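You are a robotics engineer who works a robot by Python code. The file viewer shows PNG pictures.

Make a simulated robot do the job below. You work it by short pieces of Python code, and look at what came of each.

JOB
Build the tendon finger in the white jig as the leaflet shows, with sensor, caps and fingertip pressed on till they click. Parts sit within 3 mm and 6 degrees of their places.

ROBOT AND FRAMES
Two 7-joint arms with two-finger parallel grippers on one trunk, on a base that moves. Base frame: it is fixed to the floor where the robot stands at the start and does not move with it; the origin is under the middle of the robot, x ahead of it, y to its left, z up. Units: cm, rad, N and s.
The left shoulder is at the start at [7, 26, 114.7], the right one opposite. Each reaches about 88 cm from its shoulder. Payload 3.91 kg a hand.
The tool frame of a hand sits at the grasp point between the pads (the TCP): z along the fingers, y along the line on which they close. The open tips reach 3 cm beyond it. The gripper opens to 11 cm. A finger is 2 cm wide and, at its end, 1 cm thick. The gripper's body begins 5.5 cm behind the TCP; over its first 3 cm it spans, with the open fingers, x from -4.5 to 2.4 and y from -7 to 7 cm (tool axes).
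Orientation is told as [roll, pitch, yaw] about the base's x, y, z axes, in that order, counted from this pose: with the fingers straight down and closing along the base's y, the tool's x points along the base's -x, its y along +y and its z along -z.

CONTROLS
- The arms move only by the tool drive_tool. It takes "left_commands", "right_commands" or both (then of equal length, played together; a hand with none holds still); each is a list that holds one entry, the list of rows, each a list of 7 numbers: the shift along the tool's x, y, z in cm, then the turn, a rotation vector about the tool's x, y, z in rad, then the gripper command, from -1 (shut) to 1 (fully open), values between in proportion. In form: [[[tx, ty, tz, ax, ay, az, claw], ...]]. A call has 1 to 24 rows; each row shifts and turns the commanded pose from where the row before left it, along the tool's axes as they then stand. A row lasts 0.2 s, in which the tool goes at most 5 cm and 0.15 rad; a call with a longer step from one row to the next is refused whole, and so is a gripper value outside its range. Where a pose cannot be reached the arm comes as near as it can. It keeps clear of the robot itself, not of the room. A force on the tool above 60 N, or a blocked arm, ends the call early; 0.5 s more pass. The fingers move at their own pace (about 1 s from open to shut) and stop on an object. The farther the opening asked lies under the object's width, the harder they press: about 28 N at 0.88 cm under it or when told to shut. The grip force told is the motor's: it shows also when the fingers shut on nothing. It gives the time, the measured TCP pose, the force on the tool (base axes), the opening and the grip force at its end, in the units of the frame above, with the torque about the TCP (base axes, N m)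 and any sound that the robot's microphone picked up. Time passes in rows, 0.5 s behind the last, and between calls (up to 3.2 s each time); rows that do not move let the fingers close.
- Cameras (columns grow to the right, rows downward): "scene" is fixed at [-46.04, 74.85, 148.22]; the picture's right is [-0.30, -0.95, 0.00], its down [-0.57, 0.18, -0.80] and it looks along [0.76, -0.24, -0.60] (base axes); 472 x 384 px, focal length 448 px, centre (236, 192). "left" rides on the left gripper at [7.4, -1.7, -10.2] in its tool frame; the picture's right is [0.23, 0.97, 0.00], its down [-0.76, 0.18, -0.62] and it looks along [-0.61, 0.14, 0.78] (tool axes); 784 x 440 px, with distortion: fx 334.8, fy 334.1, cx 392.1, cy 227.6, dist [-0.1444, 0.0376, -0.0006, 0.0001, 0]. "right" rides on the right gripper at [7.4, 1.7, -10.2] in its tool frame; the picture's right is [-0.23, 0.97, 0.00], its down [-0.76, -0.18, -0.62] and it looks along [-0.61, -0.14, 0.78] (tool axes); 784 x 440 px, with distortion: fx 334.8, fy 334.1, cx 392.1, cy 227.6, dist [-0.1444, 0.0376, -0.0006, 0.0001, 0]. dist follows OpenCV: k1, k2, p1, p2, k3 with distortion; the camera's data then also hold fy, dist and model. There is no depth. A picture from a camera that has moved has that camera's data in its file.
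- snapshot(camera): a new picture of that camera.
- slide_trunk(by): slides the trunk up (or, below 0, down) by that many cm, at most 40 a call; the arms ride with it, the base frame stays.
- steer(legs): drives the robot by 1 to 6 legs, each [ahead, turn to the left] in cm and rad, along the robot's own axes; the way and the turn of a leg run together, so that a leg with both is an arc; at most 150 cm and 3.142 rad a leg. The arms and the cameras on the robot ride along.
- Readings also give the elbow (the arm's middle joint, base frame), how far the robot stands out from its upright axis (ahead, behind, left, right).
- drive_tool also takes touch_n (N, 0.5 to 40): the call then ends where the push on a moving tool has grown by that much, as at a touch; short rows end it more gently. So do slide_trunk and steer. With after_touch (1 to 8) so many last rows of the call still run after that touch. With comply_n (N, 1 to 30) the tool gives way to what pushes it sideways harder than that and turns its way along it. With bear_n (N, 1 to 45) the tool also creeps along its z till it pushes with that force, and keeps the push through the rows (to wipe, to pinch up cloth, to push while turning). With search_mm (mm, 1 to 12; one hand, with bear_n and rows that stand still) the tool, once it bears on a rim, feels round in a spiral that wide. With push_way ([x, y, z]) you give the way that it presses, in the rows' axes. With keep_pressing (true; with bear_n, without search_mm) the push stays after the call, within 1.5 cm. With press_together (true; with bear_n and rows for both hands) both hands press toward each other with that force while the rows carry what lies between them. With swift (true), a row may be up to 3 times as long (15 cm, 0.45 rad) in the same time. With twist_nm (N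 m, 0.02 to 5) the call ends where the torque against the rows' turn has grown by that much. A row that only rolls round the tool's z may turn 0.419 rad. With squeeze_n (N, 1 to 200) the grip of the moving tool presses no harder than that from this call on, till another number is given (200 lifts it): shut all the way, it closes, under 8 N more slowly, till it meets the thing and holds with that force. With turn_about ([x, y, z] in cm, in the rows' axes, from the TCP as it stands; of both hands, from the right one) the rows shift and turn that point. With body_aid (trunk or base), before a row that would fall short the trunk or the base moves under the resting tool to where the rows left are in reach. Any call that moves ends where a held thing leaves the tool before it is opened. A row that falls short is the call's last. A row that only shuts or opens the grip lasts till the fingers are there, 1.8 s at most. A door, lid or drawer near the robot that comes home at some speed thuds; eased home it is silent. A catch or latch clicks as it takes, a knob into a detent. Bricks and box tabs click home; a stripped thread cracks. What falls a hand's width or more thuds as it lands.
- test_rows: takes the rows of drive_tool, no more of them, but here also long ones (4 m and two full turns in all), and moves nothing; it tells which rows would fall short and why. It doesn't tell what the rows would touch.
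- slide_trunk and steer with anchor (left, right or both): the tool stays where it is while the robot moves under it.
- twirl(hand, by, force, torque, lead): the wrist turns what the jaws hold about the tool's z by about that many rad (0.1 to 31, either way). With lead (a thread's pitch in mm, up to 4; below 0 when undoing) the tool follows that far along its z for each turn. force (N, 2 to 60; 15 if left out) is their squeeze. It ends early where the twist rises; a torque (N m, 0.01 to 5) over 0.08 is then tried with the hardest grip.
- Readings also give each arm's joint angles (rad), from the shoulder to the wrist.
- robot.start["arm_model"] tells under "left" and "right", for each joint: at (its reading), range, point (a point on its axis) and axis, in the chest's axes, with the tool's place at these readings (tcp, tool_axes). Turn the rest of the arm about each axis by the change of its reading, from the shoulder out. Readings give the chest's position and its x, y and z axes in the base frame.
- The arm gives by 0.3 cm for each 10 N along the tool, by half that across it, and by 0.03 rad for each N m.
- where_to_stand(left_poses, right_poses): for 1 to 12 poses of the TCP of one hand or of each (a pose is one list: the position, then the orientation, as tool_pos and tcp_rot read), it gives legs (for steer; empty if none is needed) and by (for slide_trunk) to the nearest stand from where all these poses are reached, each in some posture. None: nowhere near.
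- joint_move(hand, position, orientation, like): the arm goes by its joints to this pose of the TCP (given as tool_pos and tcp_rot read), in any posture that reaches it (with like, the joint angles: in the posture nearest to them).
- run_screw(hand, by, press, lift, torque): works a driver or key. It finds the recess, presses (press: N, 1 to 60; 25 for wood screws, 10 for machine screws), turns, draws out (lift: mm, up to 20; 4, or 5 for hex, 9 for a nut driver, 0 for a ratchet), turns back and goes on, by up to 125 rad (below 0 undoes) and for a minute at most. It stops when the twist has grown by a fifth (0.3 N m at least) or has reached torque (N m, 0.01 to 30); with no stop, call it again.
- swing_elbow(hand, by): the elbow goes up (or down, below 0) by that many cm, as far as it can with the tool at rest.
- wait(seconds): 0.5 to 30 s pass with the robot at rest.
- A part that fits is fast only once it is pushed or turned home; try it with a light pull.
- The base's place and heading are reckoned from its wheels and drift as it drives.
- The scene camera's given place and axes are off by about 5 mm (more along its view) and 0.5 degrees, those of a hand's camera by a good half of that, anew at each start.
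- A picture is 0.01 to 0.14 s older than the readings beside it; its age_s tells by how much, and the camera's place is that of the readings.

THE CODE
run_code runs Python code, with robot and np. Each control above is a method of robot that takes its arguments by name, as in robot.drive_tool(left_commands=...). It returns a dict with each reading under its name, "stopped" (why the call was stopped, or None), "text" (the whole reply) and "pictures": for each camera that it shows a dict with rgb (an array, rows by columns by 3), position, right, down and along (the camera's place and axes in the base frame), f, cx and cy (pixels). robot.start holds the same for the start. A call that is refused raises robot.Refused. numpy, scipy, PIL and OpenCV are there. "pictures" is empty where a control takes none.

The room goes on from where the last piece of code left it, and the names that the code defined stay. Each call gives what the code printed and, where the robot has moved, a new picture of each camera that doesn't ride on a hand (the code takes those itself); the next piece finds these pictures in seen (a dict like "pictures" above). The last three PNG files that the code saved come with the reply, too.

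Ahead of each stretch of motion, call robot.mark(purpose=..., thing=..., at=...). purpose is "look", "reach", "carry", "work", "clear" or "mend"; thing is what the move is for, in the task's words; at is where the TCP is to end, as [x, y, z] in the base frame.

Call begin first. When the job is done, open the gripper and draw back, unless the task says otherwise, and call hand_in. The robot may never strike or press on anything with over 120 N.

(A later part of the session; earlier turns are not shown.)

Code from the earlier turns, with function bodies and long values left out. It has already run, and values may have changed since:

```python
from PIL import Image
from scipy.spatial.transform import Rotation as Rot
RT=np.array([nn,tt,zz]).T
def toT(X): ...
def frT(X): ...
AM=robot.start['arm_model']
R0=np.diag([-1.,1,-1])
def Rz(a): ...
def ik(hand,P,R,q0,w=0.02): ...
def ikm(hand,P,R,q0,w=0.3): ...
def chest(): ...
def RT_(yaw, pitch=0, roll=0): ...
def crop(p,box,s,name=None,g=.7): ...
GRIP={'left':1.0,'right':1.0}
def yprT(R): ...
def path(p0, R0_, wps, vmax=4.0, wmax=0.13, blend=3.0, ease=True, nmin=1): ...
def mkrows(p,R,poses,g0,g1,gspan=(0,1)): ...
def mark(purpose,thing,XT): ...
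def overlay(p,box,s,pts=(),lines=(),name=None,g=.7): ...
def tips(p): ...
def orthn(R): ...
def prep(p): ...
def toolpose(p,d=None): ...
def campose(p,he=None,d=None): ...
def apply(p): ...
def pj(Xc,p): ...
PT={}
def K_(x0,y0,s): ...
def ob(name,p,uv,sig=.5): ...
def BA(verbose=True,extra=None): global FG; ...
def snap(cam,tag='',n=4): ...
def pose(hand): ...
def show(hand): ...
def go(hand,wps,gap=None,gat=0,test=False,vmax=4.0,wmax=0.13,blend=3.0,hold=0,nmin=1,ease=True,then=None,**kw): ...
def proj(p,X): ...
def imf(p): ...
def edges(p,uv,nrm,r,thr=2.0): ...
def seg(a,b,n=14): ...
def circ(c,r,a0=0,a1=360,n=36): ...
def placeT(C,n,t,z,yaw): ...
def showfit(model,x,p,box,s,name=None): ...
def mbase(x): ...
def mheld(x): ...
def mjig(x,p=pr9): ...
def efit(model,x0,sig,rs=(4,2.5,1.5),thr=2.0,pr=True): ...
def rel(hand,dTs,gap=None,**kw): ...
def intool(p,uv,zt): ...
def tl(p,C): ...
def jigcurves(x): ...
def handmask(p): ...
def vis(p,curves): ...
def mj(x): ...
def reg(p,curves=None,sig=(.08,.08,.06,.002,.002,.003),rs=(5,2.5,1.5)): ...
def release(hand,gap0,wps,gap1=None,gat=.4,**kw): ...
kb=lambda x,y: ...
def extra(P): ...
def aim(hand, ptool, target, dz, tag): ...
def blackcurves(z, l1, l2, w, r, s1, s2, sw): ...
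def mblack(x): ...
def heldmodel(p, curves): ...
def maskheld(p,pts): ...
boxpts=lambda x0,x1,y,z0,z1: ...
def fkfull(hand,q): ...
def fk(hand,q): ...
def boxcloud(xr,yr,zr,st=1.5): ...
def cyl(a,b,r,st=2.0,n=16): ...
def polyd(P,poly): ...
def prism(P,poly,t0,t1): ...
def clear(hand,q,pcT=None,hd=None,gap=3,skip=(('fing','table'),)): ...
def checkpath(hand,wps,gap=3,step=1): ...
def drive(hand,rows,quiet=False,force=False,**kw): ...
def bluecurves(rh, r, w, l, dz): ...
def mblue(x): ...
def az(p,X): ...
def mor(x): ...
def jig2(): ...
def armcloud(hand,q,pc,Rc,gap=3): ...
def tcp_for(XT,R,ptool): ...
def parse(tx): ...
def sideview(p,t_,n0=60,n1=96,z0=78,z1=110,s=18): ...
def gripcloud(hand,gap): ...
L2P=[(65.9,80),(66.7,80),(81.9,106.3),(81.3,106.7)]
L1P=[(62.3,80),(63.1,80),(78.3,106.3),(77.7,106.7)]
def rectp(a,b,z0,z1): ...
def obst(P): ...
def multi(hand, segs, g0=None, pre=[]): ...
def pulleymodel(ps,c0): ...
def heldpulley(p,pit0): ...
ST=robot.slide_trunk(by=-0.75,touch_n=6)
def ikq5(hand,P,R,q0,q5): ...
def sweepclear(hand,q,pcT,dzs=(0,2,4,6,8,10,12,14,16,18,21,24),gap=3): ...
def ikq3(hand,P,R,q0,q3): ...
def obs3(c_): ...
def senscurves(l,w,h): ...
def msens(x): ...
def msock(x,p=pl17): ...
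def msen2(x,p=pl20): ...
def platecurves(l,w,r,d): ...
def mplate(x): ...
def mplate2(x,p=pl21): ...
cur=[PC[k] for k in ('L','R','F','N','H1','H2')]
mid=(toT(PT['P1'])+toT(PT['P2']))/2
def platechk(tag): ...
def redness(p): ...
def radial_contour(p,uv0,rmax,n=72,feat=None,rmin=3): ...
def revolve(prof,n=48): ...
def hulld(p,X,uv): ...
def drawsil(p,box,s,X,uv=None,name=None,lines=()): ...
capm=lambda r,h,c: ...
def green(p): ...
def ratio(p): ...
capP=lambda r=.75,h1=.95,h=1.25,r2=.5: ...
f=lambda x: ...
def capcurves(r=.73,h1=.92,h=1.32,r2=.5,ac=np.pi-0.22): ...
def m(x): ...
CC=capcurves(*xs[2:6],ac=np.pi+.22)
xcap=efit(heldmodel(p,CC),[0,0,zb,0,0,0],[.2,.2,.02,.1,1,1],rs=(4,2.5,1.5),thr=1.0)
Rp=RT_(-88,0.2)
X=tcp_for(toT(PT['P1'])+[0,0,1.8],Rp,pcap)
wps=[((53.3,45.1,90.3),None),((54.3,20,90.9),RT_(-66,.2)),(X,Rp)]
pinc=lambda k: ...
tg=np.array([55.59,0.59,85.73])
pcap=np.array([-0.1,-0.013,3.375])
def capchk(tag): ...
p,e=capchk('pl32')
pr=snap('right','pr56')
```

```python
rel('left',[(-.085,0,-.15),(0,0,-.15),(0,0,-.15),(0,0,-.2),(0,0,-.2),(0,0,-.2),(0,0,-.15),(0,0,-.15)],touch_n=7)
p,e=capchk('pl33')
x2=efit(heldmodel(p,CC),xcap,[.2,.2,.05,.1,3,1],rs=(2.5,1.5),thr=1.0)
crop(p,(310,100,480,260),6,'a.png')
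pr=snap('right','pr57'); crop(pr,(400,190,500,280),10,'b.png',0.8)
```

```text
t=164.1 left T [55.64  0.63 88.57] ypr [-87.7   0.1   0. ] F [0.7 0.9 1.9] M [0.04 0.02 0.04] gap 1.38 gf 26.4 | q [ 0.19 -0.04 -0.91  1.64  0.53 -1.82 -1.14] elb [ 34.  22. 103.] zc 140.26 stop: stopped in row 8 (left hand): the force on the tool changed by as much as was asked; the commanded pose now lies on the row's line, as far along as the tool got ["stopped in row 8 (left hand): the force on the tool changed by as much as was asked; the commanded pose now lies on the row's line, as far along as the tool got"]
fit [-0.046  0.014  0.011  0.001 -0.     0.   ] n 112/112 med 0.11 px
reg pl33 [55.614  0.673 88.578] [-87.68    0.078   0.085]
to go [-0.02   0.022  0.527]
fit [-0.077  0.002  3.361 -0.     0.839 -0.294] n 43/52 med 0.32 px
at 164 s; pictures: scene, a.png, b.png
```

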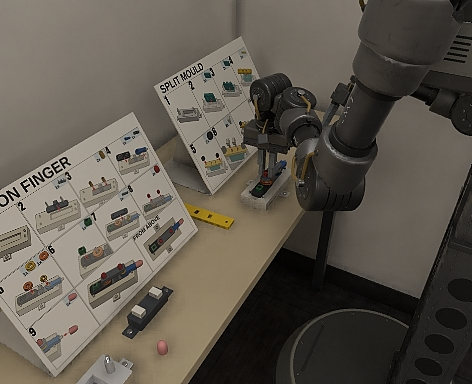

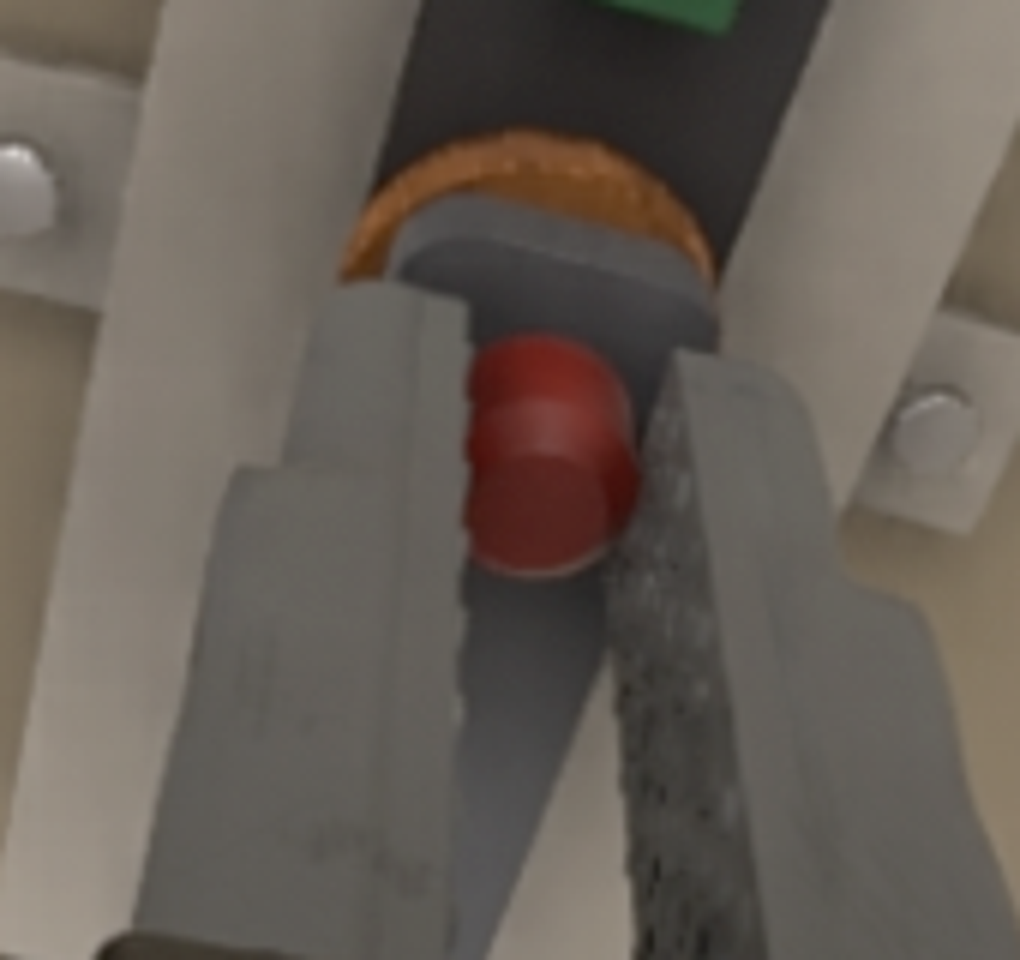

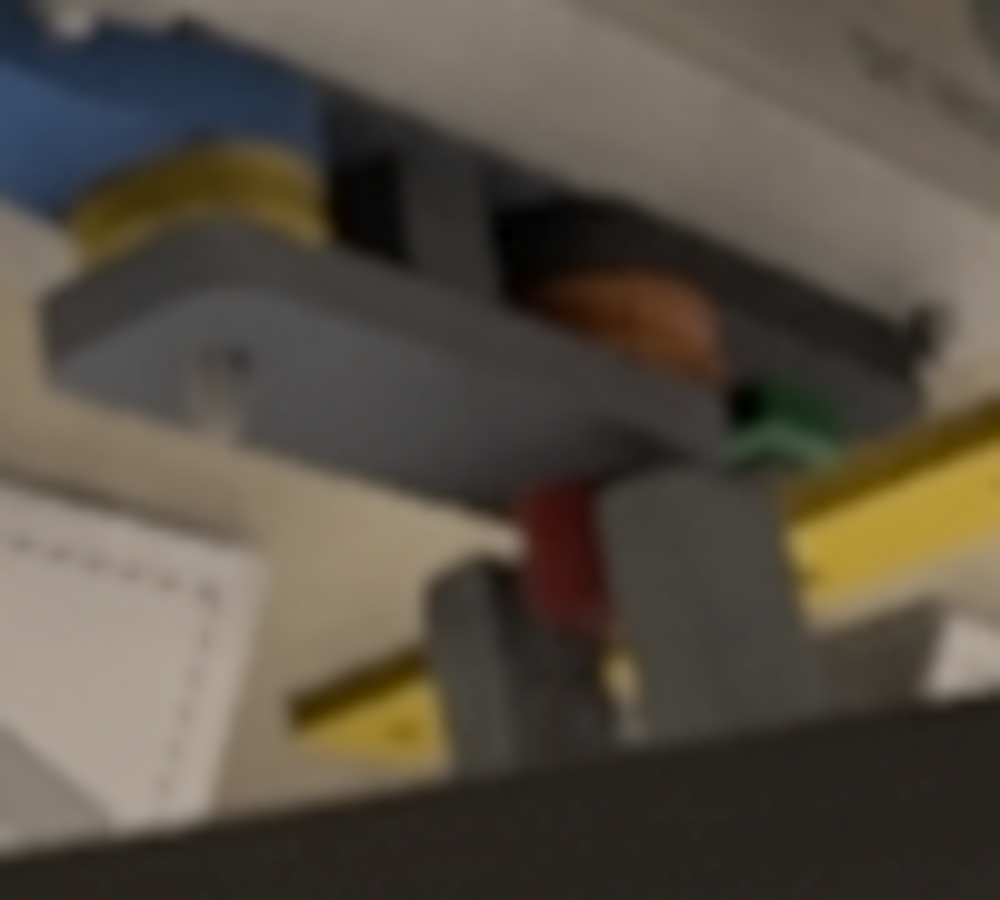

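```python
mark('work','red cap',(55.6,0.68,88.2))
g=GRIP['left']
drive('left',[[0,0,0,0,0,0,g]]*6,bear_n=22)
print(ST['text'][:1500])
p,e=capchk('pl34')
x2=efit(heldmodel(p,CC),xcap,[.05,.05,.3,.1,3,1],rs=(3,2.5,1.5),thr=1.0)
crop(p,(310,100,480,260),6,'a.png')
pr=snap('right','pr58'); crop(pr,(400,190,500,280),10,'b.png',0.8)
```

```text
t=165.5 left T [55.59  0.68 88.35] ypr [-87.6   0.1   0.1] F [-2.   7.4 21.4] M [0.16 0.05 0.05] gap 1.44 gf 27.1 | q [ 0.19 -0.04 -0.9   1.63  0.52 -1.81 -1.15] elb [ 34.  22. 104.] zc 140.45 stop: None ['heard: snap']
time: 165.5
left_tool_pos: [39.82, 38.77, 88.39]
left_tcp_rot: [0.001, -0.001, -0.771]
left_force: [-6.6, 4.0, 21.4]
left_mean force: [-5.18, 3.37, 17.19]
left_torque: [0.08, 0.15, 0.05]
left_finger_gap: 1.44
left_gripper_force: 27.1
left_joint angles: [0.188, -0.045, -0.901, 1.627, 0.525, -1.81, -1.147]
left_elbow: [10.0, 39.24, 103.7]
right_tool_pos: [46.25, 16.47, 92.07]
right_tcp_rot: [-0.009, -0.488, 1.725]
right_force: [-0.2, -0.3, 0.1]
right_mean force: [0.03, 0.09, -0.12]
right_torque: [-0.04, 0.04, -0.01]
right_finger_gap: 7.95
right_gripper_force: 0.0
right_joint angles: [-0.37, -0.161, -0.098, 2.281, 1.311, -1.782, -2.229]
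right_elbow: [24.43, -4.0, 104.47]
left joints allow a turn about the tool's z of: [2.094, -0.524]
trunk travel left (down, up): [-91.4, 2.6]
robot x, y, heading: [12.92, 12.64, 0.76]
stands out: [42.9, 28.4, 32.7, 32.9]
chest position: [13.17, 12.6, 140.45]
chest axes: [[0.7256, 0.6881, 0.0018], [-0.6881, 0.7256, -0.0008], [-0.0018, -0.0006, 1.0]]
heard: snap
fit [ 0.027  0.031 -0.005  0.001 -0.001  0.   ] n 111/111 med 0.10 px
reg pl34 [55.636  0.684 88.35 ] [-87.618   0.065   0.162]
to go [-0.047  0.01   0.755]
fit [-0.068  0.003  3.266  0.    -0.042 -0.082] n 45/52 med 0.22 px
at 165 s; pictures: scene, a.png, b.png
```

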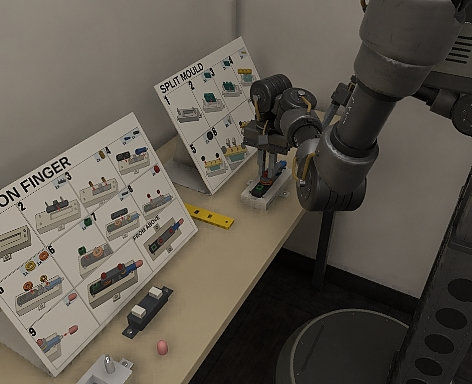

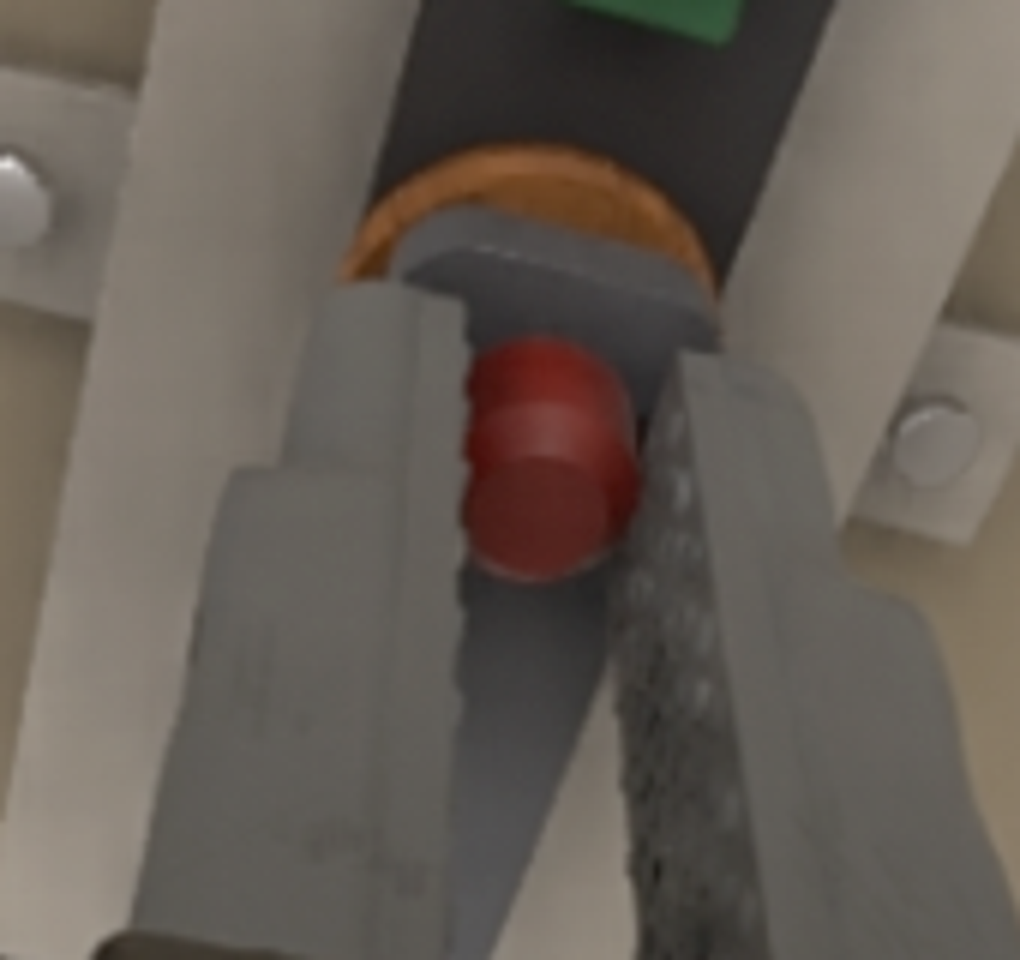

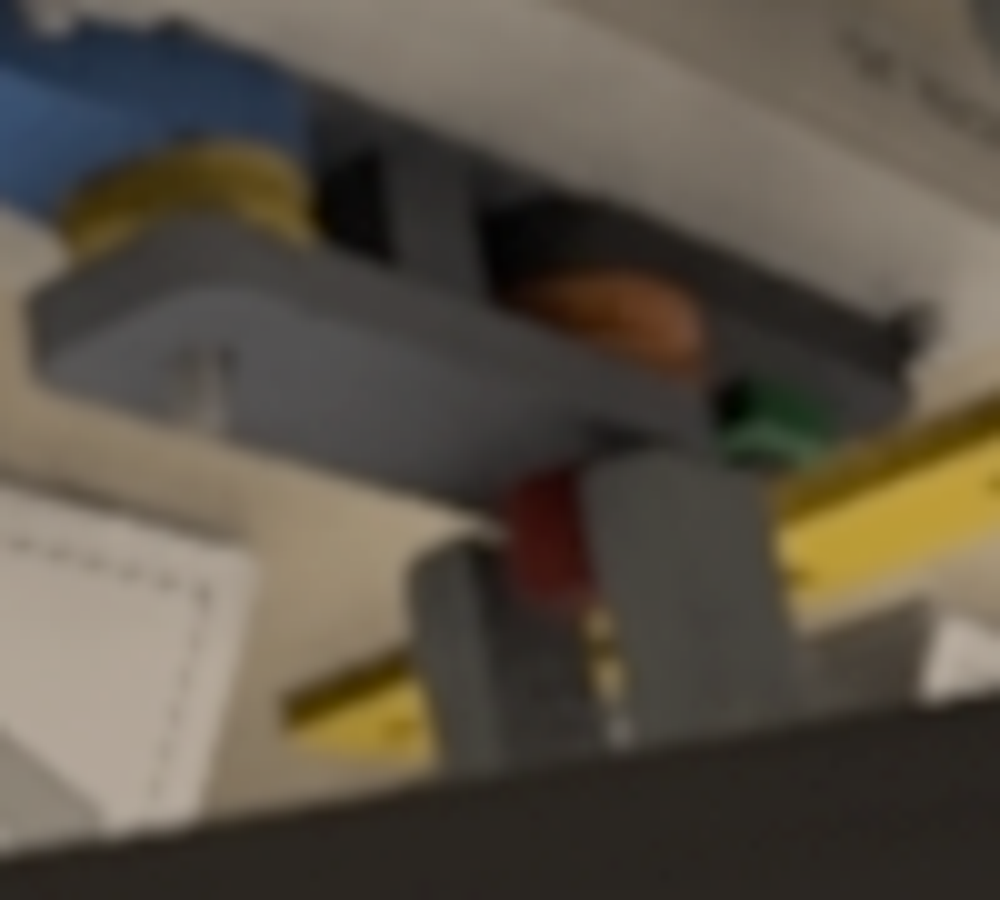

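```python
print(L1P,L2P)
C2=np.array([86.45,20.67,80.6])
ims=[];names=[]
for k,v in list(globals().items()):
    if isinstance(v,dict) and 'rgb' in v and 'position' in v and k not in ('p','pr','ps'):
        try:
            d=frT(C2)-np.array(v['position']); 
            if d@np.array(v['along'])<0.5*np.linalg.norm(d): continue
            u=proj(v,frT(C2))[0]
        except Exception as e: continue
        H,W=v['rgb'].shape[:2]
        if 0<u[0]<W and 0<u[1]<H:
            ui=u.astype(int); r=ratio(v)[max(0,ui[1]-5):ui[1]+6,max(0,ui[0]-5):ui[0]+6].max()
            if r>.25: print(k,u.round(1),toT(v['position']).round(1),round(r,2)); ims.append(overlay(v,(ui[0]-50,ui[1]-50,ui[0]+50,ui[1]+50),4,pts=[frT(C2)])); names.append(k)
while len(ims)%4: ims.append(np.zeros_like(ims[0]))
Image.fromarray(np.vstack([np.hstack(ims[i:i+4]) for i in range(0,len(ims),4)])).save('a.png')
```

```text
[(62.3, 80), (63.1, 80), (78.3, 106.3), (77.7, 106.7)] [(65.9, 80), (66.7, 80), (81.9, 106.3), (81.3, 106.7)]
pr2 [488.7 209.5] [ 31.4   7.6 151.4] 0.48
pr3 [484.3 146.6] [ 49.9   7.6 151.3] 0.47
at 165 s; pictures: a.png
```

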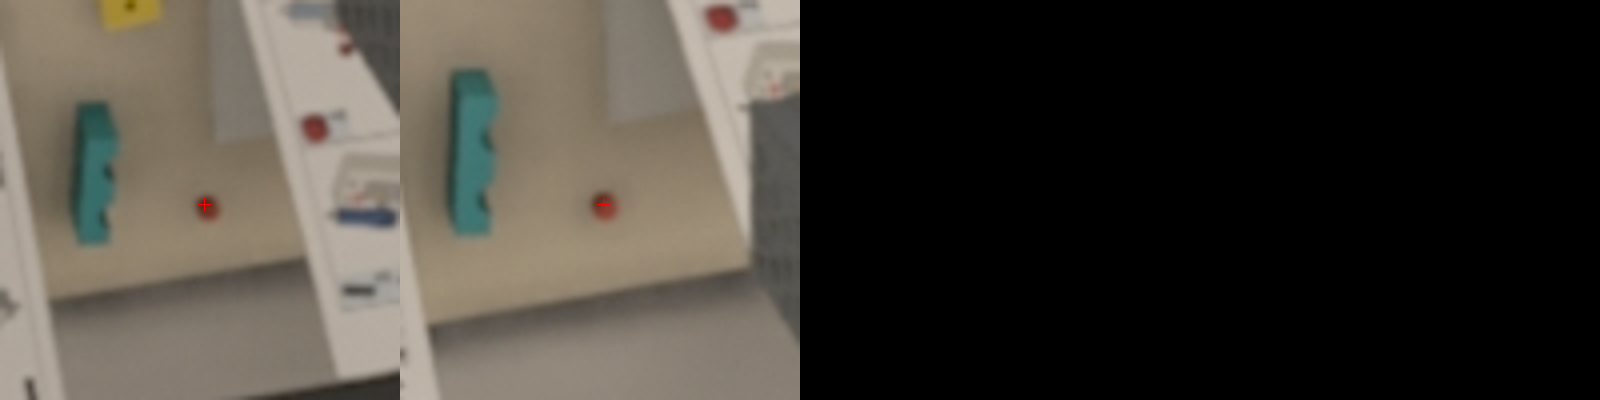

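```python
import time
BC=toT(np.r_[ST['robot x, y, heading'][:2],0]); print(BC,toT(chest()[0]))
def sim(hd,zc,start,wps,q0,gap=3,dn=0,pr=False,step=1,vmax=4):
    Rc=Rz(np.radians(hd)); pc=np.array([BC[0],BC[1],zc])+Rc@[dn+.2,-.2,0]
    W=[];Rl=start[1]
    for X,Rw in wps: Rl=Rl if Rw is None else Rw; W.append((frT(X),Rl))
    q=np.array(q0,float); out=[]
    for i,(P_,R_) in enumerate([(frT(start[0]),start[1])]+path(frT(start[0]),start[1],W,vmax=vmax)):
        q,e=ik('left',Rc.T@(toT(P_)-pc),Rc.T@RT.T@R_,q,w=.3)
        c=clear('left',q,pc,hd,gap,skip=(('fing','table'),('fing','foot1'))) if i%step==0 else None
        out.append((toT(P_),yprT(R_),e,q,c))
        if pr and c: print(toT(P_).round(1),yprT(R_).round(0),'e%.1f'%e,q.round(2),c[:3])
    return out
q0=np.array(ST['left_joint angles'])
t0=time.time()
for hd in (-22,-30):
    print(hd)
    o=sim(hd,140.3,((55.6,.7,91),RT_(-88)),[((70,15,100),RT_(-90,-8)),((78,17.5,103),RT_(-90,-10)),((85.5,19,103),RT_(-90,-10)),((86.2,20.5,90),RT_(-80,-12)),((86.45,20.67,83.3),None)],q0,pr=True)
print(time.time()-t0)
```

```text
[18.073  0.275  0.   ] [ 18.226   0.074 140.45 ]
-22
[55.6  0.7 91. ] [-88.  -0.   0.] e0.0 [ 0.06  0.24 -0.78  2.    0.63 -1.94 -0.97] [(10.6, 'fing', 'leaf2'), (10.9, 'fing', 'foot2'), (12.1, 'body', 'leaf2')]
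[56.9  2.  91.8] [-88.  -1.   0.] e0.1 [-0.01  0.17 -0.56  2.02  0.35 -1.96 -0.92] [(9.9, 'fing', 'leaf2'), (10.6, 'fing', 'foot2'), (11.4, 'body', 'leaf2')]
[59.4  4.5 93.4] [-89.  -2.   0.] e1.1 [-0.06  0.06 -0.27  2.06  0.03 -1.96 -0.91] [(8.2, 'fing', 'leaf2'), (10.0, 'body', 'leaf2'), (10.3, 'fing', 'foot2')]
[61.9  7.  95. ] [-89.  -4.   0.] e2.1 [-0.05  0.06 -0.17  2.07  0.   -1.96 -0.99] [(6.4, 'fing', 'leaf2'), (8.6, 'body', 'leaf2'), (10.7, 'fing', 'foot2')]
[64.5  9.5 96.5] [-89.  -5.   0.] e3.0 [-0.03  0.08 -0.1   2.08  0.   -1.96 -1.08] [(4.7, 'fing', 'leaf2'), (7.1, 'body', 'leaf2'), (10.8, 'body', 'leaf1')]
[67.  12.  98.1] [-90.  -6.   0.] e3.9 [-0.    0.1  -0.03  2.08  0.   -1.96 -1.16] [(3.6, 'fing', 'leaf2'), (5.7, 'body', 'leaf2'), (8.0, 'body', 'leaf1')]
[69.6 14.4 99.7] [-90.  -8.   0.] e4.6 [ 0.04  0.13  0.03  2.05  0.   -1.96 -1.23] [(4.7, 'fing', 'leaf2'), (4.8, 'body', 'leaf2'), (5.4, 'body', 'leaf1')]
[ 72.9  15.9 101.1] [-90.  -9.   0.] e5.0 [ 0.12  0.16  0.07  1.99  0.   -1.96 -1.28] [(3.9, 'body', 'leaf1'), (4.3, 'body', 'leaf2'), (4.4, 'fing', 'leaf1')]
[ 76.4  17.  102.3] [-90. -10.   0.] e5.1 [ 0.21  0.19  0.09  1.9   0.   -1.96 -1.32] [(2.9, 'body', 'leaf1'), (3.3, 'fing', 'leaf1'), (3.4, 'cam', 'leaf1')]
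[ 80.   17.9 103. ] [-90. -10.   0.] e4.6 [ 0.31  0.21  0.1   1.76  0.   -1.96 -1.36] [(2.0, 'body', 'leaf1'), (3.0, 'cam', 'leaf1'), (3.0, 'fing', 'leaf1')]
[ 83.7  18.7 102.9] [-90. -10.   0.] e3.4 [ 0.43  0.24  0.1   1.6   0.   -1.96 -1.38] [(1.4, 'body', 'leaf1'), (3.9, 'fing', 'leaf1'), (4.0, 'body', 'back')]
[ 85.6  19.3 100.7] [-88. -10.  -0.] e1.6 [ 0.49  0.25  0.09  1.46  0.   -1.96 -1.36] [(2.2, 'body', 'back'), (2.3, 'body', 'leaf1'), (3.7, 'j5', 'leaf1')]
[85.8 19.7 96.9] [-85. -11.  -0.] e0.0 [ 0.49  0.26  0.07  1.36  0.02 -1.92 -1.32] [(1.8, 'j5', 'leaf1'), (2.1, 'body', 'back'), (2.6, 'body', 'leaf1')]
[86.  20.2 93. ] [-82. -12.  -0.] e0.0 [ 0.48  0.26  0.05  1.24  0.04 -1.81 -1.27] [(0.1, 'j5', 'leaf1'), (1.2, 'fore', 'leaf1'), (1.7, 'body', 'back')]
[86.2 20.5 89.1] [-80. -12.   0.] e0.0 [ 0.49  0.25  0.04  1.1   0.06 -1.69 -1.24] [(0.1, 'fore', 'leaf1'), (0.2, 'j5', 'leaf1'), (1.3, 'body', 'back')]
[86.4 20.6 85.3] [-80. -12.   0.] e0.0 [ 0.51  0.24  0.04  0.94  0.06 -1.55 -1.23] [(0.1, 'fore', 'leaf1'), (0.6, 'j5', 'leaf1'), (1.2, 'body', 'back')]
[86.4 20.7 83.3] [-80. -12.   0.] e0.0 [ 0.53  0.24  0.03  0.84  0.06 -1.47 -1.23] [(-0.1, 'fore', 'leaf1'), (1.0, 'j5', 'leaf1'), (1.1, 'body', 'back')]
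-30
[55.6  0.7 91. ] [-88.  -0.   0.] e0.0 [-0.03  0.32 -0.7   2.09  0.68 -1.93 -0.92] [(10.6, 'fing', 'leaf2'), (10.9, 'fing', 'foot2'), (12.1, 'body', 'leaf2')]
[56.9  2.  91.8] [-88.  -1.   0.] e0.0 [-0.08  0.27 -0.54  2.12  0.51 -1.96 -0.92] [(9.9, 'fing', 'leaf2'), (10.6, 'fing', 'foot2'), (11.4, 'body', 'leaf2')]
[59.4  4.5 93.4] [-89.  -2.   0.] e1.0 [-0.17  0.08 -0.14  2.15  0.06 -1.96 -0.93] [(8.3, 'fing', 'leaf2'), (10.0, 'body', 'leaf2'), (10.3, 'fing', 'foot2')]
[61.9  7.  95. ] [-89.  -4.   0.] e2.0 [-0.16  0.06 -0.01  2.17  0.01 -1.96 -1.01] [(6.6, 'fing', 'leaf2'), (8.7, 'body', 'leaf2'), (10.8, 'fing', 'foot2')]
[64.5  9.5 96.5] [-89.  -5.   0.] e3.0 [-0.14  0.07  0.08  2.18  0.   -1.96 -1.11] [(4.8, 'fing', 'leaf2'), (7.3, 'body', 'leaf2'), (10.8, 'body', 'leaf1')]
[67.  12.  98.1] [-90.  -6.   0.] e3.8 [-0.11  0.09  0.16  2.18  0.   -1.96 -1.19] [(3.8, 'fing', 'leaf2'), (5.9, 'body', 'leaf2'), (8.0, 'body', 'leaf1')]
[69.6 14.4 99.7] [-90.  -8.   0.] e4.6 [-0.07  0.12  0.23  2.16  0.   -1.96 -1.27] [(4.9, 'fing', 'leaf2'), (5.1, 'body', 'leaf2'), (5.4, 'body', 'leaf1')]
[ 72.9  15.9 101.1] [-90.  -9.   0.] e5.2 [-0.01  0.15  0.27  2.1   0.   -1.96 -1.32] [(3.9, 'body', 'leaf1'), (4.2, 'fing', 'leaf1'), (4.5, 'body', 'leaf2')]
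[ 76.4  17.  102.3] [-90. -10.   0.] e5.4 [ 0.08  0.2   0.29  2.01  0.   -1.96 -1.36] [(2.8, 'body', 'leaf1'), (3.2, 'fing', 'leaf1'), (3.6, 'cam', 'leaf1')]
[ 80.   17.9 103. ] [-90. -10.   0.] e5.1 [ 0.18  0.24  0.3   1.89  0.   -1.96 -1.4 ] [(1.9, 'body', 'leaf1'), (2.7, 'cam', 'leaf1'), (2.9, 'fing', 'leaf1')]
[ 83.7  18.7 102.9] [-90. -10.   0.] e4.2 [ 0.28  0.28  0.3   1.74  0.   -1.96 -1.43] [(1.3, 'body', 'leaf1'), (3.7, 'cam', 'leaf1'), (3.7, 'fing', 'leaf1')]
[ 85.6  19.3 100.7] [-88. -10.  -0.] e2.5 [ 0.34  0.31  0.29  1.6   0.   -1.96 -1.4 ] [(2.2, 'body', 'leaf1'), (2.3, 'body', 'back'), (2.9, 'j5', 'leaf1')]
[85.8 19.7 96.9] [-85. -11.  -0.] e0.3 [ 0.35  0.31  0.27  1.49  0.   -1.96 -1.34] [(1.4, 'j5', 'leaf1'), (2.1, 'body', 'back'), (2.6, 'body', 'leaf1')]
[86.  20.2 93. ] [-82. -12.  -0.] e0.0 [ 0.34  0.31  0.25  1.38  0.03 -1.86 -1.29] [(0.6, 'j5', 'leaf1'), (1.1, 'fore', 'leaf1'), (1.7, 'body', 'back')]
[86.2 20.5 89.1] [-80. -12.   0.] e0.0 [ 0.35  0.31  0.23  1.25  0.04 -1.75 -1.26] [(0.1, 'fore', 'leaf1'), (0.4, 'j5', 'leaf1'), (1.3, 'body', 'back')]
[86.4 20.6 85.3] [-80. -12.   0.] e0.0 [ 0.36  0.31  0.23  1.11  0.05 -1.61 -1.25] [(0.1, 'fore', 'leaf1'), (0.8, 'j5', 'leaf1'), (1.2, 'body', 'back')]
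[86.4 20.7 83.3] [-80. -12.   0.] e0.0 [ 0.37  0.3   0.22  1.03  0.05 -1.54 -1.25] [(-0.2, 'fore', 'leaf1'), (1.0, 'j5', 'leaf1'), (1.1, 'body', 'back')]
1.5280930995941162
at 165 s; pictures: none, as the robot has not moved
```

```python
def emu(hd,X,R):
    Q=Rz(np.radians(-hd)); c=np.array([BC[0],BC[1],0]); return c+Q@(np.array(X,float)-c), Q@R
def testseq(hand,poses):
    p,R=pose(hand); rows=mkrows(p,R,[(frT(X),R_) for X,R_ in poses],0,0)
    return robot.test_rows(**{hand+'_commands':[rows]})['text']
up=((55.6,.7,90),RT_(-88))
PK=np.array([51.2,51.2,81.4]); PG=np.array([55.56,-11.7,82.9])
for hd in (-15,-22,-30,-38):
    print('HD',hd,'P2:',testseq('left',[up,emu(hd,(55.6,-5.3,90.5),RT_(-100,-14)),emu(hd,(55.6,-5.3,87),RT_(-100,-14))])[:150])
    for th in (45,60,75):
        R=RT_(90,90-th); X=tcp_for(PG,R,(0,0,2.2))
        seq=[up,((58,20,86),RT_(-60,10)),((58,20,86),RT_(0,20)),((58,20,86),RT_(60,20)),emu(hd,X+[0,-3,5],R),emu(hd,X+[0,-3,0],R),emu(hd,X,R)]
        print(' place',th,testseq('left',seq)[:150])
        for az in (0,30,60,90):
            R=RT_(az,th)
            R=RT_(az-180,-th); X=tcp_for(PK,R,(0,0,2.2)); Xp=X-4*(RT.T@R)[:,2]
            seq=[up,((52,30,88),RT_(-100,-15)),emu(hd,Xp,R),emu(hd,X,R),emu(hd,X+[0,0,6],R)]
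            print('   pick',th,az,testseq('left',seq)[:170])
```

```text
aches the
   pick 60 0 left hand would fall short: row 3, 4, 5 (row 3: joint 3, 6 at its end (1 is at the shoulder); short by 7.2 cm and 0.297 rad; another posture of the arm reaches the last p
   pick 60 30 every row is in reach
   pick 60 60 left hand would fall short: row 3 (row 3: the arm would meet the robot's body; short by 2.6 cm and 0.07 rad; another posture of the arm reaches the last pose; with body_a
   pick 60 90 left hand would fall short: row 3, 5 (row 3: the arm would meet the robot's body; short by 3.3 cm and 0.105 rad; another posture of the arm reaches the last pose; with bo
 place 75 left hand would fall short: row 5, 6, 7 (row 5: the arm would meet the robot's body; short by 3.5 cm and 0.105 rad; the last pose is in reach with the
   pick 75 0 left hand would fall short: row 3, 4, 5 (row 3: joint 3, 6 at its end (1 is at the shoulder); short by 9.8 cm and 0.436 rad; another posture of the arm reaches the last p
   pick 75 30 left hand would fall short: row 3, 5 (row 3: the arm would meet the robot's body; short by 1.4 cm and 0.052 rad; another posture of the arm reaches the last pose; with bo
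   pick 75 60 left hand would fall short: row 3, 4, 5 (row 3: the arm would meet the robot's body; short by 14.6 cm and 0.541 rad; another posture of the arm reaches the last pose; wit
   pick 75 90 left hand would fall short: row 3, 4, 5 (row 3: the arm would meet the robot's body; short by 12.8 cm and 0.541 rad; another posture of the arm reaches the last pose; wit
HD -22 P2: left hand would fall short: row 2 (row 2: the arm would meet the robot's body; short by 1.9 cm and 0.07 rad; another posture of the arm reaches the la
 place 45 left hand would fall short: row 5, 6, 7 (row 5: joint 6 at its end (1 is at the shoulder); short by 12.7 cm and 0.593 rad; no clear posture reaches th
   pick 45 0 every row is in reach
   pick 45 30 left hand would fall short: row 4, 5 (row 4: joint 3, 5 at its end (1 is at the shoulder); short by 2.7 cm and 0.0 rad; another posture of the arm reaches the last pose; 
   pick 45 60 every row is in reach
   pick 45 90 every row is in reach
 place 60 left hand would fall short: row 5, 6, 7 (row 5: joint 6 at its end (1 is at the shoulder); short by 8.9 cm and 0.384 rad; the last pose is in reach wi
   pick 60 0 left hand would fall short: row 3, 4, 5 (row 3: joint 3, 6 at its end (1 is at the shoulder); short by 8.7 cm and 0.279 rad; another posture of the arm reaches the last p
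   pick 60 30 every row is in reach
   pick 60 60 every row is in reach
   pick 60 90 left hand would fall short: row 3, 5 (row 3: the arm would meet the robot's body; short by 7.8 cm and 0.227 rad; another posture of the arm reaches the last pose; with bo
 place 75 left hand would fall short: row 6 (row 6: the arm would meet the robot's body; short by 4.3 cm and 0.0 rad; another posture of the arm reaches the las
   pick 75 0 left hand would fall short: row 3, 4, 5 (row 3: joint 3, 6 at its end (1 is at the shoulder); short by 12.0 cm and 0.419 rad; another posture of the arm reaches the last 
   pick 75 30 left hand would fall short: row 3, 5 (row 3: the arm would meet the robot's body; short by 3.1 cm and 0.087 rad; another posture of the arm reaches the last pose; with bo
   pick 75 60 left hand would fall short: row 3, 4, 5 (row 3: the arm would meet the robot's body; short by 18.6 cm and 0.576 rad; the last pose is in reach with the trunk moved by -5.
   pick 75 90 left hand would fall short: row 3, 4, 5 (row 3: the arm would meet the robot's body; short by 16.3 cm and 0.593 rad; another posture of the arm reaches the last pose; wit
HD -30 P2: left hand would fall short: row 2, 3 (row 2: the arm would meet the robot's body; short by 5.2 cm and 0.157 rad; another posture of the arm reaches th
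 place 45 left hand would fall short: row 5, 6, 7 (row 5: joint 6 at its end (1 is at the shoulder); short by 9.7 cm and 0.681 rad; the last pose is in reach wi
   pick 45 0 every row is in reach
   pick 45 30 left hand would fall short: row 4 (row 4: joint 3, 5 at its end (1 is at the shoulder); short by 1.2 cm and 0.0 rad; another posture of the arm reaches the last pose; wit
   pick 45 60 every row is in reach
   pick 45 90 every row is in reach
 place 60 left hand would fall short: row 5, 6 (row 5: joint 6 at its end (1 is at the shoulder); short by 7.4 cm and 0.524 rad; another posture of the arm reac
   pick 60 0 left hand would fall short: row 3, 4, 5 (row 3: joint 3, 6 at its end (1 is at the shoulder); short by 10.3 cm and 0.262 rad; another posture of the arm reaches the last 
   pick 60 30 every row is in reach
   pick 60 60 every row is in reach
   pick 60 90 left hand would fall short: row 3 (row 3: the arm would meet the robot's body; short by 11.3 cm and 0.314 rad; another posture of the arm reaches the last pose; with body
 place 75 left hand would fall short: row 5 (row 5: joint 6 at its end (1 is at the shoulder); short by 0.8 cm and 0.052 rad; another posture of the arm reaches
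   pick 75 0 left hand would fall short: row 3, 4, 5 (row 3: joint 3, 6 at its end (1 is at the shoulder); short by 14.9 cm and 0.436 rad; another posture of the arm reaches the last 
   pick 75 30 left hand would fall short: row 3, 4, 5 (row 3: the arm would meet the robot's body; short by 22.3 cm and 0.576 rad; another posture of the arm reaches the last pose; wit
   pick 75 60 left hand would fall short: row 3, 4, 5 (row 3: the arm would meet the robot's body; short by 23.6 cm and 0.628 rad; the last pose is in reach with the trunk moved by -5.
   pick 75 90 left hand would fall short: row 3, 4, 5 (row 3: the arm would meet the robot's body; short by 20.9 cm and 0.681 rad; another posture of the arm reaches the last pose; wit
HD -38 P2: left hand would fall short: row 2, 3 (row 2: the arm would meet the robot's body; short by 9.0 cm and 0.244 rad; another posture of the arm reaches th
 place 45 left hand would fall short: row 5, 6, 7 (row 5: joint 6 at its end (1 is at the shoulder); short by 6.6 cm and 0.803 rad; another posture of the arm r
   pick 45 0 left hand would fall short: row 3, 5 (row 3: joint 3, 6 at its end (1 is at the shoulder); short by 7.1 cm and 0.14 rad; another posture of the arm reaches the last pose;
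   pick 45 30 left hand would fall short: row 4 (row 4: joint 3, 5 at its end (1 is at the shoulder); short by 0.4 cm and 0.0 rad; another posture of the arm reaches the last pose; wit
   pick 45 60 every row is in reach
   pick 45 90 every row is in reach
 place 60 left hand would fall short: row 5, 6, 7 (row 5: joint 6 at its end (1 is at the shoulder); short by 5.2 cm and 0.611 rad; another posture of the arm r
   pick 60 0 left hand would fall short: row 3, 5 (row 3: joint 3, 6 at its end (1 is at the shoulder); short by 11.7 cm and 0.244 rad; another posture of the arm reaches the last pos
   pick 60 30 every row is in reach
   pick 60 60 every row is in reach
   pick 60 90 left hand would fall short: row 3 (row 3: the arm would meet the robot's body; short by 16.0 cm and 0.419 rad; another posture of the arm reaches the last pose; with body
 place 75 left hand would fall short: row 5 (row 5: joint 6 at its end (1 is at the shoulder); short by 2.1 cm and 0.262 rad; another posture of the arm reaches
   pick 75 0 left hand would fall short: row 3, 4, 5 (row 3: joint 3, 6 at its end (1 is at the shoulder); short by 17.9 cm and 0.454 rad; another posture of the arm reaches the last 
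   pick 75 30 left hand would fall short: row 3, 4, 5 (row 3: the arm would meet the robot's body; short by 29.2 cm and 0.646 rad; another posture of the arm reaches the last pose; wit
   pick 75 60 left hand would fall short: row 3, 4, 5 (row 3: the arm would meet the robot's body; short by 29.1 cm and 0.681 rad; another posture of the arm reaches the last pose; wit
   pick 75 90 left hand would fall short: row 3, 4, 5 (row 3: the arm would meet the robot's body; short by 25.8 cm and 0.768 rad; another posture of the arm reaches the last pose; wit
at 165 s; pictures: scene
```

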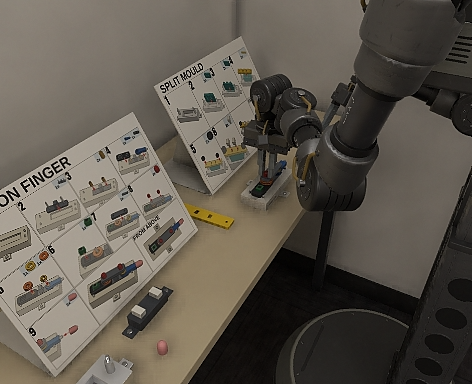

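```python
def short(tx):
    if 'every row' in tx: return 'OK'
    import re
    m=re.search(r'short: (row [\d, ]+) \(row \d+: ([^;(]+).*?short by ([\d.]+) cm and ([\d.]+)',tx); return '%s|%s|%s,%s'%(m.group(1),m.group(2)[-22:],m.group(3),m.group(4)) if m else tx[:80]
def Rplace(th,ph): return RT@Rot.from_euler('y',-np.radians(ph)).as_matrix()@RT.T@RT_(90,90-th)
print((RT.T@Rplace(60,35))[:,2])
def ikhd(hd,X,R,q0,zc=140.3):
    Rc=Rz(np.radians(hd)); pc=np.array([BC[0],BC[1],zc])+Rc@[.2,-.2,0]
    return ikm('left',Rc.T@(np.array(X)-pc),Rc.T@RT.T@R,np.array(q0,float))
for hd in (-22,-30,-38):
    print('HD',hd)
    for yw in (-120,-150):
        print('  P2',yw,short(testseq('left',[up,emu(hd,(55.6,-5.3,90.5),RT_(yw,-15)),emu(hd,(55.6,-5.3,87),RT_(yw,-15))])))
    for th in (50,60):
      for ph in (20,35,50):
        R=Rplace(th,ph); X=tcp_for(PG,R,(0,0,2.2))
        seq=[up,((58,20,86),RT_(-60,10)),((58,20,86),RT_(0,25)),((58,20,86),Rplace(th,ph)),emu(hd,X+[0,-3,5],R),emu(hd,X+[0,-3,0],R),emu(hd,X+[0,1,0],R)]
        q,e=ikhd(hd,X+[0,-3,0],R,[0,0,-.8,1.5,.5,-1.5,1.5])
        print('  place',th,ph,short(testseq('left',seq)),q.round(2),round(e,1))
```

```text
[ 0.497  0.5   -0.709]
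HD -22
  P2 -120 OK
  P2 -150 OK
  place 50 20 row 3, 4, 5, 6, 7| meet the robot's body|0.1,0.803 [ 0.53 -0.39 -1.29  0.62  0.31 -1.89  2.88] 0.0
  place 50 35 row 3, 4, 5, 6, 7| meet the robot's body|0.1,0.803 [ 0.52 -0.39 -1.55  0.62  0.46 -1.91  2.99] 0.6
  place 50 50 row 3, 4, 5, 6, 7| meet the robot's body|0.1,0.803 [ 0.52 -0.39 -1.84  0.61  0.7  -1.95  2.99] 2.3
  place 60 20 row 3, 4, 5, 6, 7| meet the robot's body|0.1,0.803 [ 0.51 -0.29 -1.47  0.85  0.8  -1.91  2.52] 0.0
  place 60 35 row 3, 4, 5, 6, 7| meet the robot's body|0.1,0.803 [ 0.52 -0.34 -1.73  0.74  0.9  -1.9   2.67] 0.0
  place 60 50 row 3, 4, 5, 6, 7| meet the robot's body|0.1,0.803 [ 0.5  -0.39 -1.91  0.61  0.76 -1.88  2.99] 0.0
HD -30
  P2 -120 OK
  P2 -150 OK
  place 50 20 row 3, 4, 5, 6, 7| meet the robot's body|0.1,0.803 [ 0.49 -0.22 -1.19  0.86  0.24 -2.    2.99] 0.5
  place 50 35 row 3, 4, 5, 6, 7| meet the robot's body|0.1,0.803 [ 0.53 -0.34 -1.63  0.58  0.88 -2.    2.69] 0.0
  place 50 50 row 3, 4, 5, 6, 7| meet the robot's body|0.1,0.803 [ 0.5  -0.39 -1.77  0.47  0.76 -1.96  2.99] 0.3
  place 60 20 row 3, 4, 5, 6, 7| meet the robot's body|0.1,0.803 [ 0.48 -0.1  -1.34  1.12  0.52 -2.    2.81] 0.0
  place 60 35 row 3, 4, 5, 6, 7| meet the robot's body|0.1,0.803 [ 0.53 -0.14 -1.61  1.03  0.62 -2.    2.99] 0.4
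  place 60 50 row 3, 4, 5, 6, 7| meet the robot's body|0.1,0.803 [ 0.5  -0.36 -2.01  0.54  1.2  -2.    2.67] 0.0
HD -38
  P2 -120 OK
  P2 -150 OK
  place 50 20 row 3, 4, 5, 6, 7| meet the robot's body|0.1,0.803 [ 0.45 -0.11 -1.12  0.95  0.29 -2.    2.99] 2.4
  place 50 35 row 3, 4, 5, 6, 7| meet the robot's body|0.1,0.803 [ 0.51 -0.39 -1.63  0.29  1.38 -2.    2.25] 0.3
  place 50 50 row 3, 4, 5, 6, 7| meet the robot's body|0.1,0.803 [ 0.48 -0.39 -1.79  0.3   1.14 -2.    2.68] 0.1
  place 60 20 row 3, 4, 5, 6, 7| meet the robot's body|0.1,0.803 [ 0.4   0.03 -1.17  1.28  0.34 -2.    2.99] 1.2
  place 60 35 row 3, 4, 5, 6, 7| meet the robot's body|0.1,0.803 [ 0.51 -0.02 -1.55  1.12  0.69 -2.    2.99] 2.2
  place 60 50 row 3, 4, 5, 6, 7| meet the robot's body|0.1,0.803 [ 0.45 -0.38 -1.95  0.31  1.46 -2.    2.45] 0.7
at 165 s; pictures: scene
```

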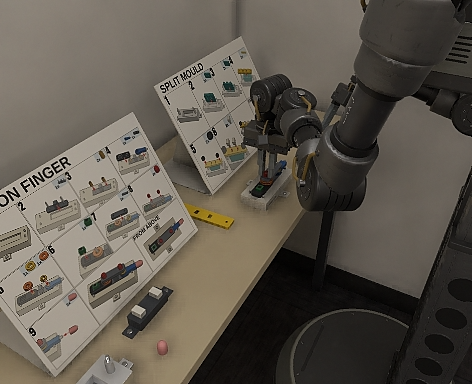

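```python
LO,HI=np.array(AM['left']['range']).T
def fam(hand,hd,zc,X,R,q3s=np.arange(-2.5,2.51,.25),gap=2,pr=True,minm=.03):
    Rc=Rz(np.radians(hd)); pc=np.array([BC[0],BC[1],zc])+Rc@[.2,-.2,0]; P=Rc.T@(np.array(X)-pc); Rr_=Rc.T@RT.T@R
    lo,hi=np.array(AM[hand]['range']).T; rng=np.random.default_rng(0); out=[]; prev=[]
    for q3 in q3s:
        sols=[]
        for k in range(4+len(prev)):
            qi=prev[k].copy() if k<len(prev) else lo+(hi-lo)*rng.uniform(.15,.85,7); qi[2]=q3
            q,e=ikq3(hand,P,Rr_,qi,q3)
            if e<.05 and all(np.abs(q-s).max()>.1 for s in sols): sols.append(q)
        prev=sols
        for q in sols:
            m=np.minimum(q-lo,hi-q); 
            m[1]=min(m[1],(q[1]+.12) if hand=='left' else (.12-q[1]))
            if m.min()<minm: continue
            c=clear(hand,q,pc,hd,gap,skip=(('fing','table'),('fing','foot1'),('body','table'),('cam','table')))
            el=Rc@fk(hand,q)[2][3]+pc; out.append((q,m.min(),c,el))
            if pr: print('   ',q.round(2),'m%.2f(j%d)'%(m.min(),m.argmin()+1),el.round(0),c[0])
    return out
t0=time.time()
for hd,zc in ((-30,140.3),(-30,122),(-30,110)):
    th,ph=55,0
    R=Rplace(th,ph); X=tcp_for(PG,R,(0,0,2.2)); print(hd,zc,'place'); fam('left',hd,zc,X+[0,-1,0],R)
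print(time.time()-t0)
```

```text
-30 140.3 place
-30 122 place
-30 110 place
13.00333285331726
at 165 s; pictures: none, as the robot has not moved
```

```python
def p6(X,R):
    return [float(v) for v in np.r_[frT(X),Rot.from_matrix(R@R0.T).as_euler('xyz')]]
print(p6(toT(pose('left')[0]),pose('left')[1]),ST['left_tool_pos'],ST['left_tcp_rot'])
for th in (45,60,70):
    R=Rplace(th,0); X=tcp_for(PG,R,(0,0,2.2)); pl_=[p6(X+[0,-3,0],R),p6(X+[0,1.5,0],R)]
    print(th,'L place',robot.where_to_stand(left_poses=pl_)['text'])
    print(th,'R place',robot.where_to_stand(right_poses=pl_)['text'])
    Rk=RT_(70-180,-th); Xk=tcp_for(PK,Rk,(0,0,2.2))
    print(th,'R pick',robot.where_to_stand(right_poses=[p6(Xk,Rk)])['text'])
    print(th,'R both',robot.where_to_stand(right_poses=pl_+[p6(Xk,Rk)])['text'])
    print(th,'L both',robot.where_to_stand(left_poses=pl_+[p6(Xk,Rk)])['text'])
for hd,zc,th in ((-30,140.3,60),(-30,140.3,68),(-30,115,60)):
    R=Rplace(th,0); X=tcp_for(PG,R,(0,0,2.2)); print(hd,zc,th,'place'); fam('left',hd,zc,X+[0,-1,0],R,minm=-.3)
```

```text
[39.885976156368656, 38.79383852711226, 88.34976298314517, 0.00282857410487547, -0.001128394779837727, -0.7699966751746374] [39.82, 38.77, 88.39] [0.001, -0.001, -0.771]
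45 L place legs: [[0.0, -1.571], [7.5, 0.0], [0.0, 1.047]]
by: -10.0
45 R place legs: []
by: 0.0
45 R pick legs: [[0.0, -1.571], [-22.5, 0.0], [0.0, 1.571]]
by: -20.0
45 R both legs: [[0.0, -1.571], [-22.5, 0.0], [0.0, 1.571]]
by: -20.0
45 L both legs: [[0.0, -1.571], [7.5, 0.0], [0.0, 1.047]]
by: -10.0
60 L place legs: [[0.0, -0.524]]
by: -10.0
60 R place legs: []
by: 0.0
60 R pick legs: [[0.0, -1.571], [-15.0, 0.0], [0.0, 1.571]]
by: -30.0
60 R both legs: [[0.0, -1.571], [-15.0, 0.0], [0.0, 1.571]]
by: -30.0
60 L both legs: [[0.0, -0.524]]
by: -10.0
70 L place legs: [[0.0, -1.107], [16.77, 0.0], [0.0, 1.107]]
by: 0.0
70 R place legs: []
by: 0.0
70 R pick legs: [[0.0, -1.571], [-15.0, 0.0], [0.0, 1.571]]
by: -30.0
70 R both legs: [[0.0, -1.571], [-15.0, 0.0], [0.0, 1.571]]
by: -30.0
70 L both legs: [[0.0, -0.785], [10.61, 0.0], [0.0, 0.524]]
by: 0.0
-30 140.3 60 place
    [ 1.18 -0.38 -2.5   0.93 -1.22  0.33 -1.2 ] m-0.26(j2) [ 56. -10. 125.] (8.2, 'body', 'leaf2')
    [ 1.09 -0.33 -2.25  0.81 -1.41  0.11 -1.36] m-0.21(j2) [ 56.  -9. 122.] (8.2, 'body', 'leaf2')
-30 140.3 68 place
    [ 1.28 -0.29 -2.5   1.21 -1.02  0.21 -1.01] m-0.17(j2) [ 60.  -9. 128.] (8.4, 'fing', 'leaf2')
    [ 1.18 -0.21 -2.25  1.14 -1.24  0.03 -1.17] m-0.09(j2) [ 61.  -6. 125.] (8.4, 'fing', 'leaf2')
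    [ 1.08 -0.15 -2.    1.06 -1.42 -0.17 -1.29] m-0.03(j2) [ 61.  -4. 122.] (8.4, 'fing', 'leaf2')
    [ 0.35 -0.03 -1.    1.3   0.6  -1.99  2.41] m0.02(j6) [ 48.   8. 106.] (8.4, 'fing', 'foot2')
    [ 0.28 -0.07 -0.75  1.35  0.04 -1.96  2.77] m0.04(j6) [ 46.   9. 105.] (8.4, 'fing', 'leaf2')
-30 115 60 place
    [ 1.87 -0.26 -2.25  1.71 -1.17  0.58 -0.82] m-0.14(j2) [ 61.  -9. 124.] (8.2, 'body', 'leaf2')
at 165 s; pictures: scene
```

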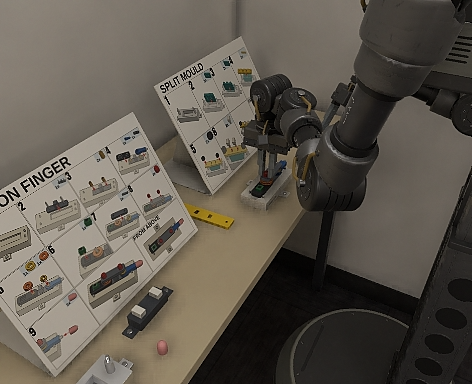

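```python
for th in (50,60):
  for hd in (0,20,50):
    R=Rplace(th,0); X=tcp_for(PG,R,(0,0,2.2)); print(hd,th,'place'); fam('right',hd,140.3,X+[0,-1,0],R,q3s=np.arange(-2.4,2.41,.3),minm=.0)
for th,az,hd in ((60,90,50),(60,70,50),(60,90,40)):
    Rk=RT_(az,th); Rk2=RT_(az-180,-th); print((RT.T@Rk).round(2).tolist(),(RT.T@Rk2).round(2).tolist())
```

```text
0 50 place
    [ 1.16 -0.29  2.4   1.52  1.36 -0.49  1.6 ] m0.11(j2) [ 58. -17. 123.] (7.6, 'body', 'leaf2')
20 50 place
50 50 place
    [-0.68  0.08  0.9   1.79 -1.43 -0.29 -0.14] m0.04(j5) [ 33. -31. 110.] (7.6, 'body', 'leaf2')
0 60 place
20 60 place
50 60 place
[[-0.0, -1.0, 0.0], [-0.5, 0.0, 0.87], [-0.87, 0.0, -0.5]] [[-0.0, 1.0, -0.0], [0.5, 0.0, 0.87], [0.87, 0.0, -0.5]]
[[-0.17, -0.94, 0.3], [-0.47, 0.34, 0.81], [-0.87, 0.0, -0.5]] [[0.17, 0.94, 0.3], [0.47, -0.34, 0.81], [0.87, 0.0, -0.5]]
[[-0.0, -1.0, 0.0], [-0.5, 0.0, 0.87], [-0.87, 0.0, -0.5]] [[-0.0, 1.0, -0.0], [0.5, 0.0, 0.87], [0.87, 0.0, -0.5]]
at 165 s; pictures: none, as the robot has not moved
```

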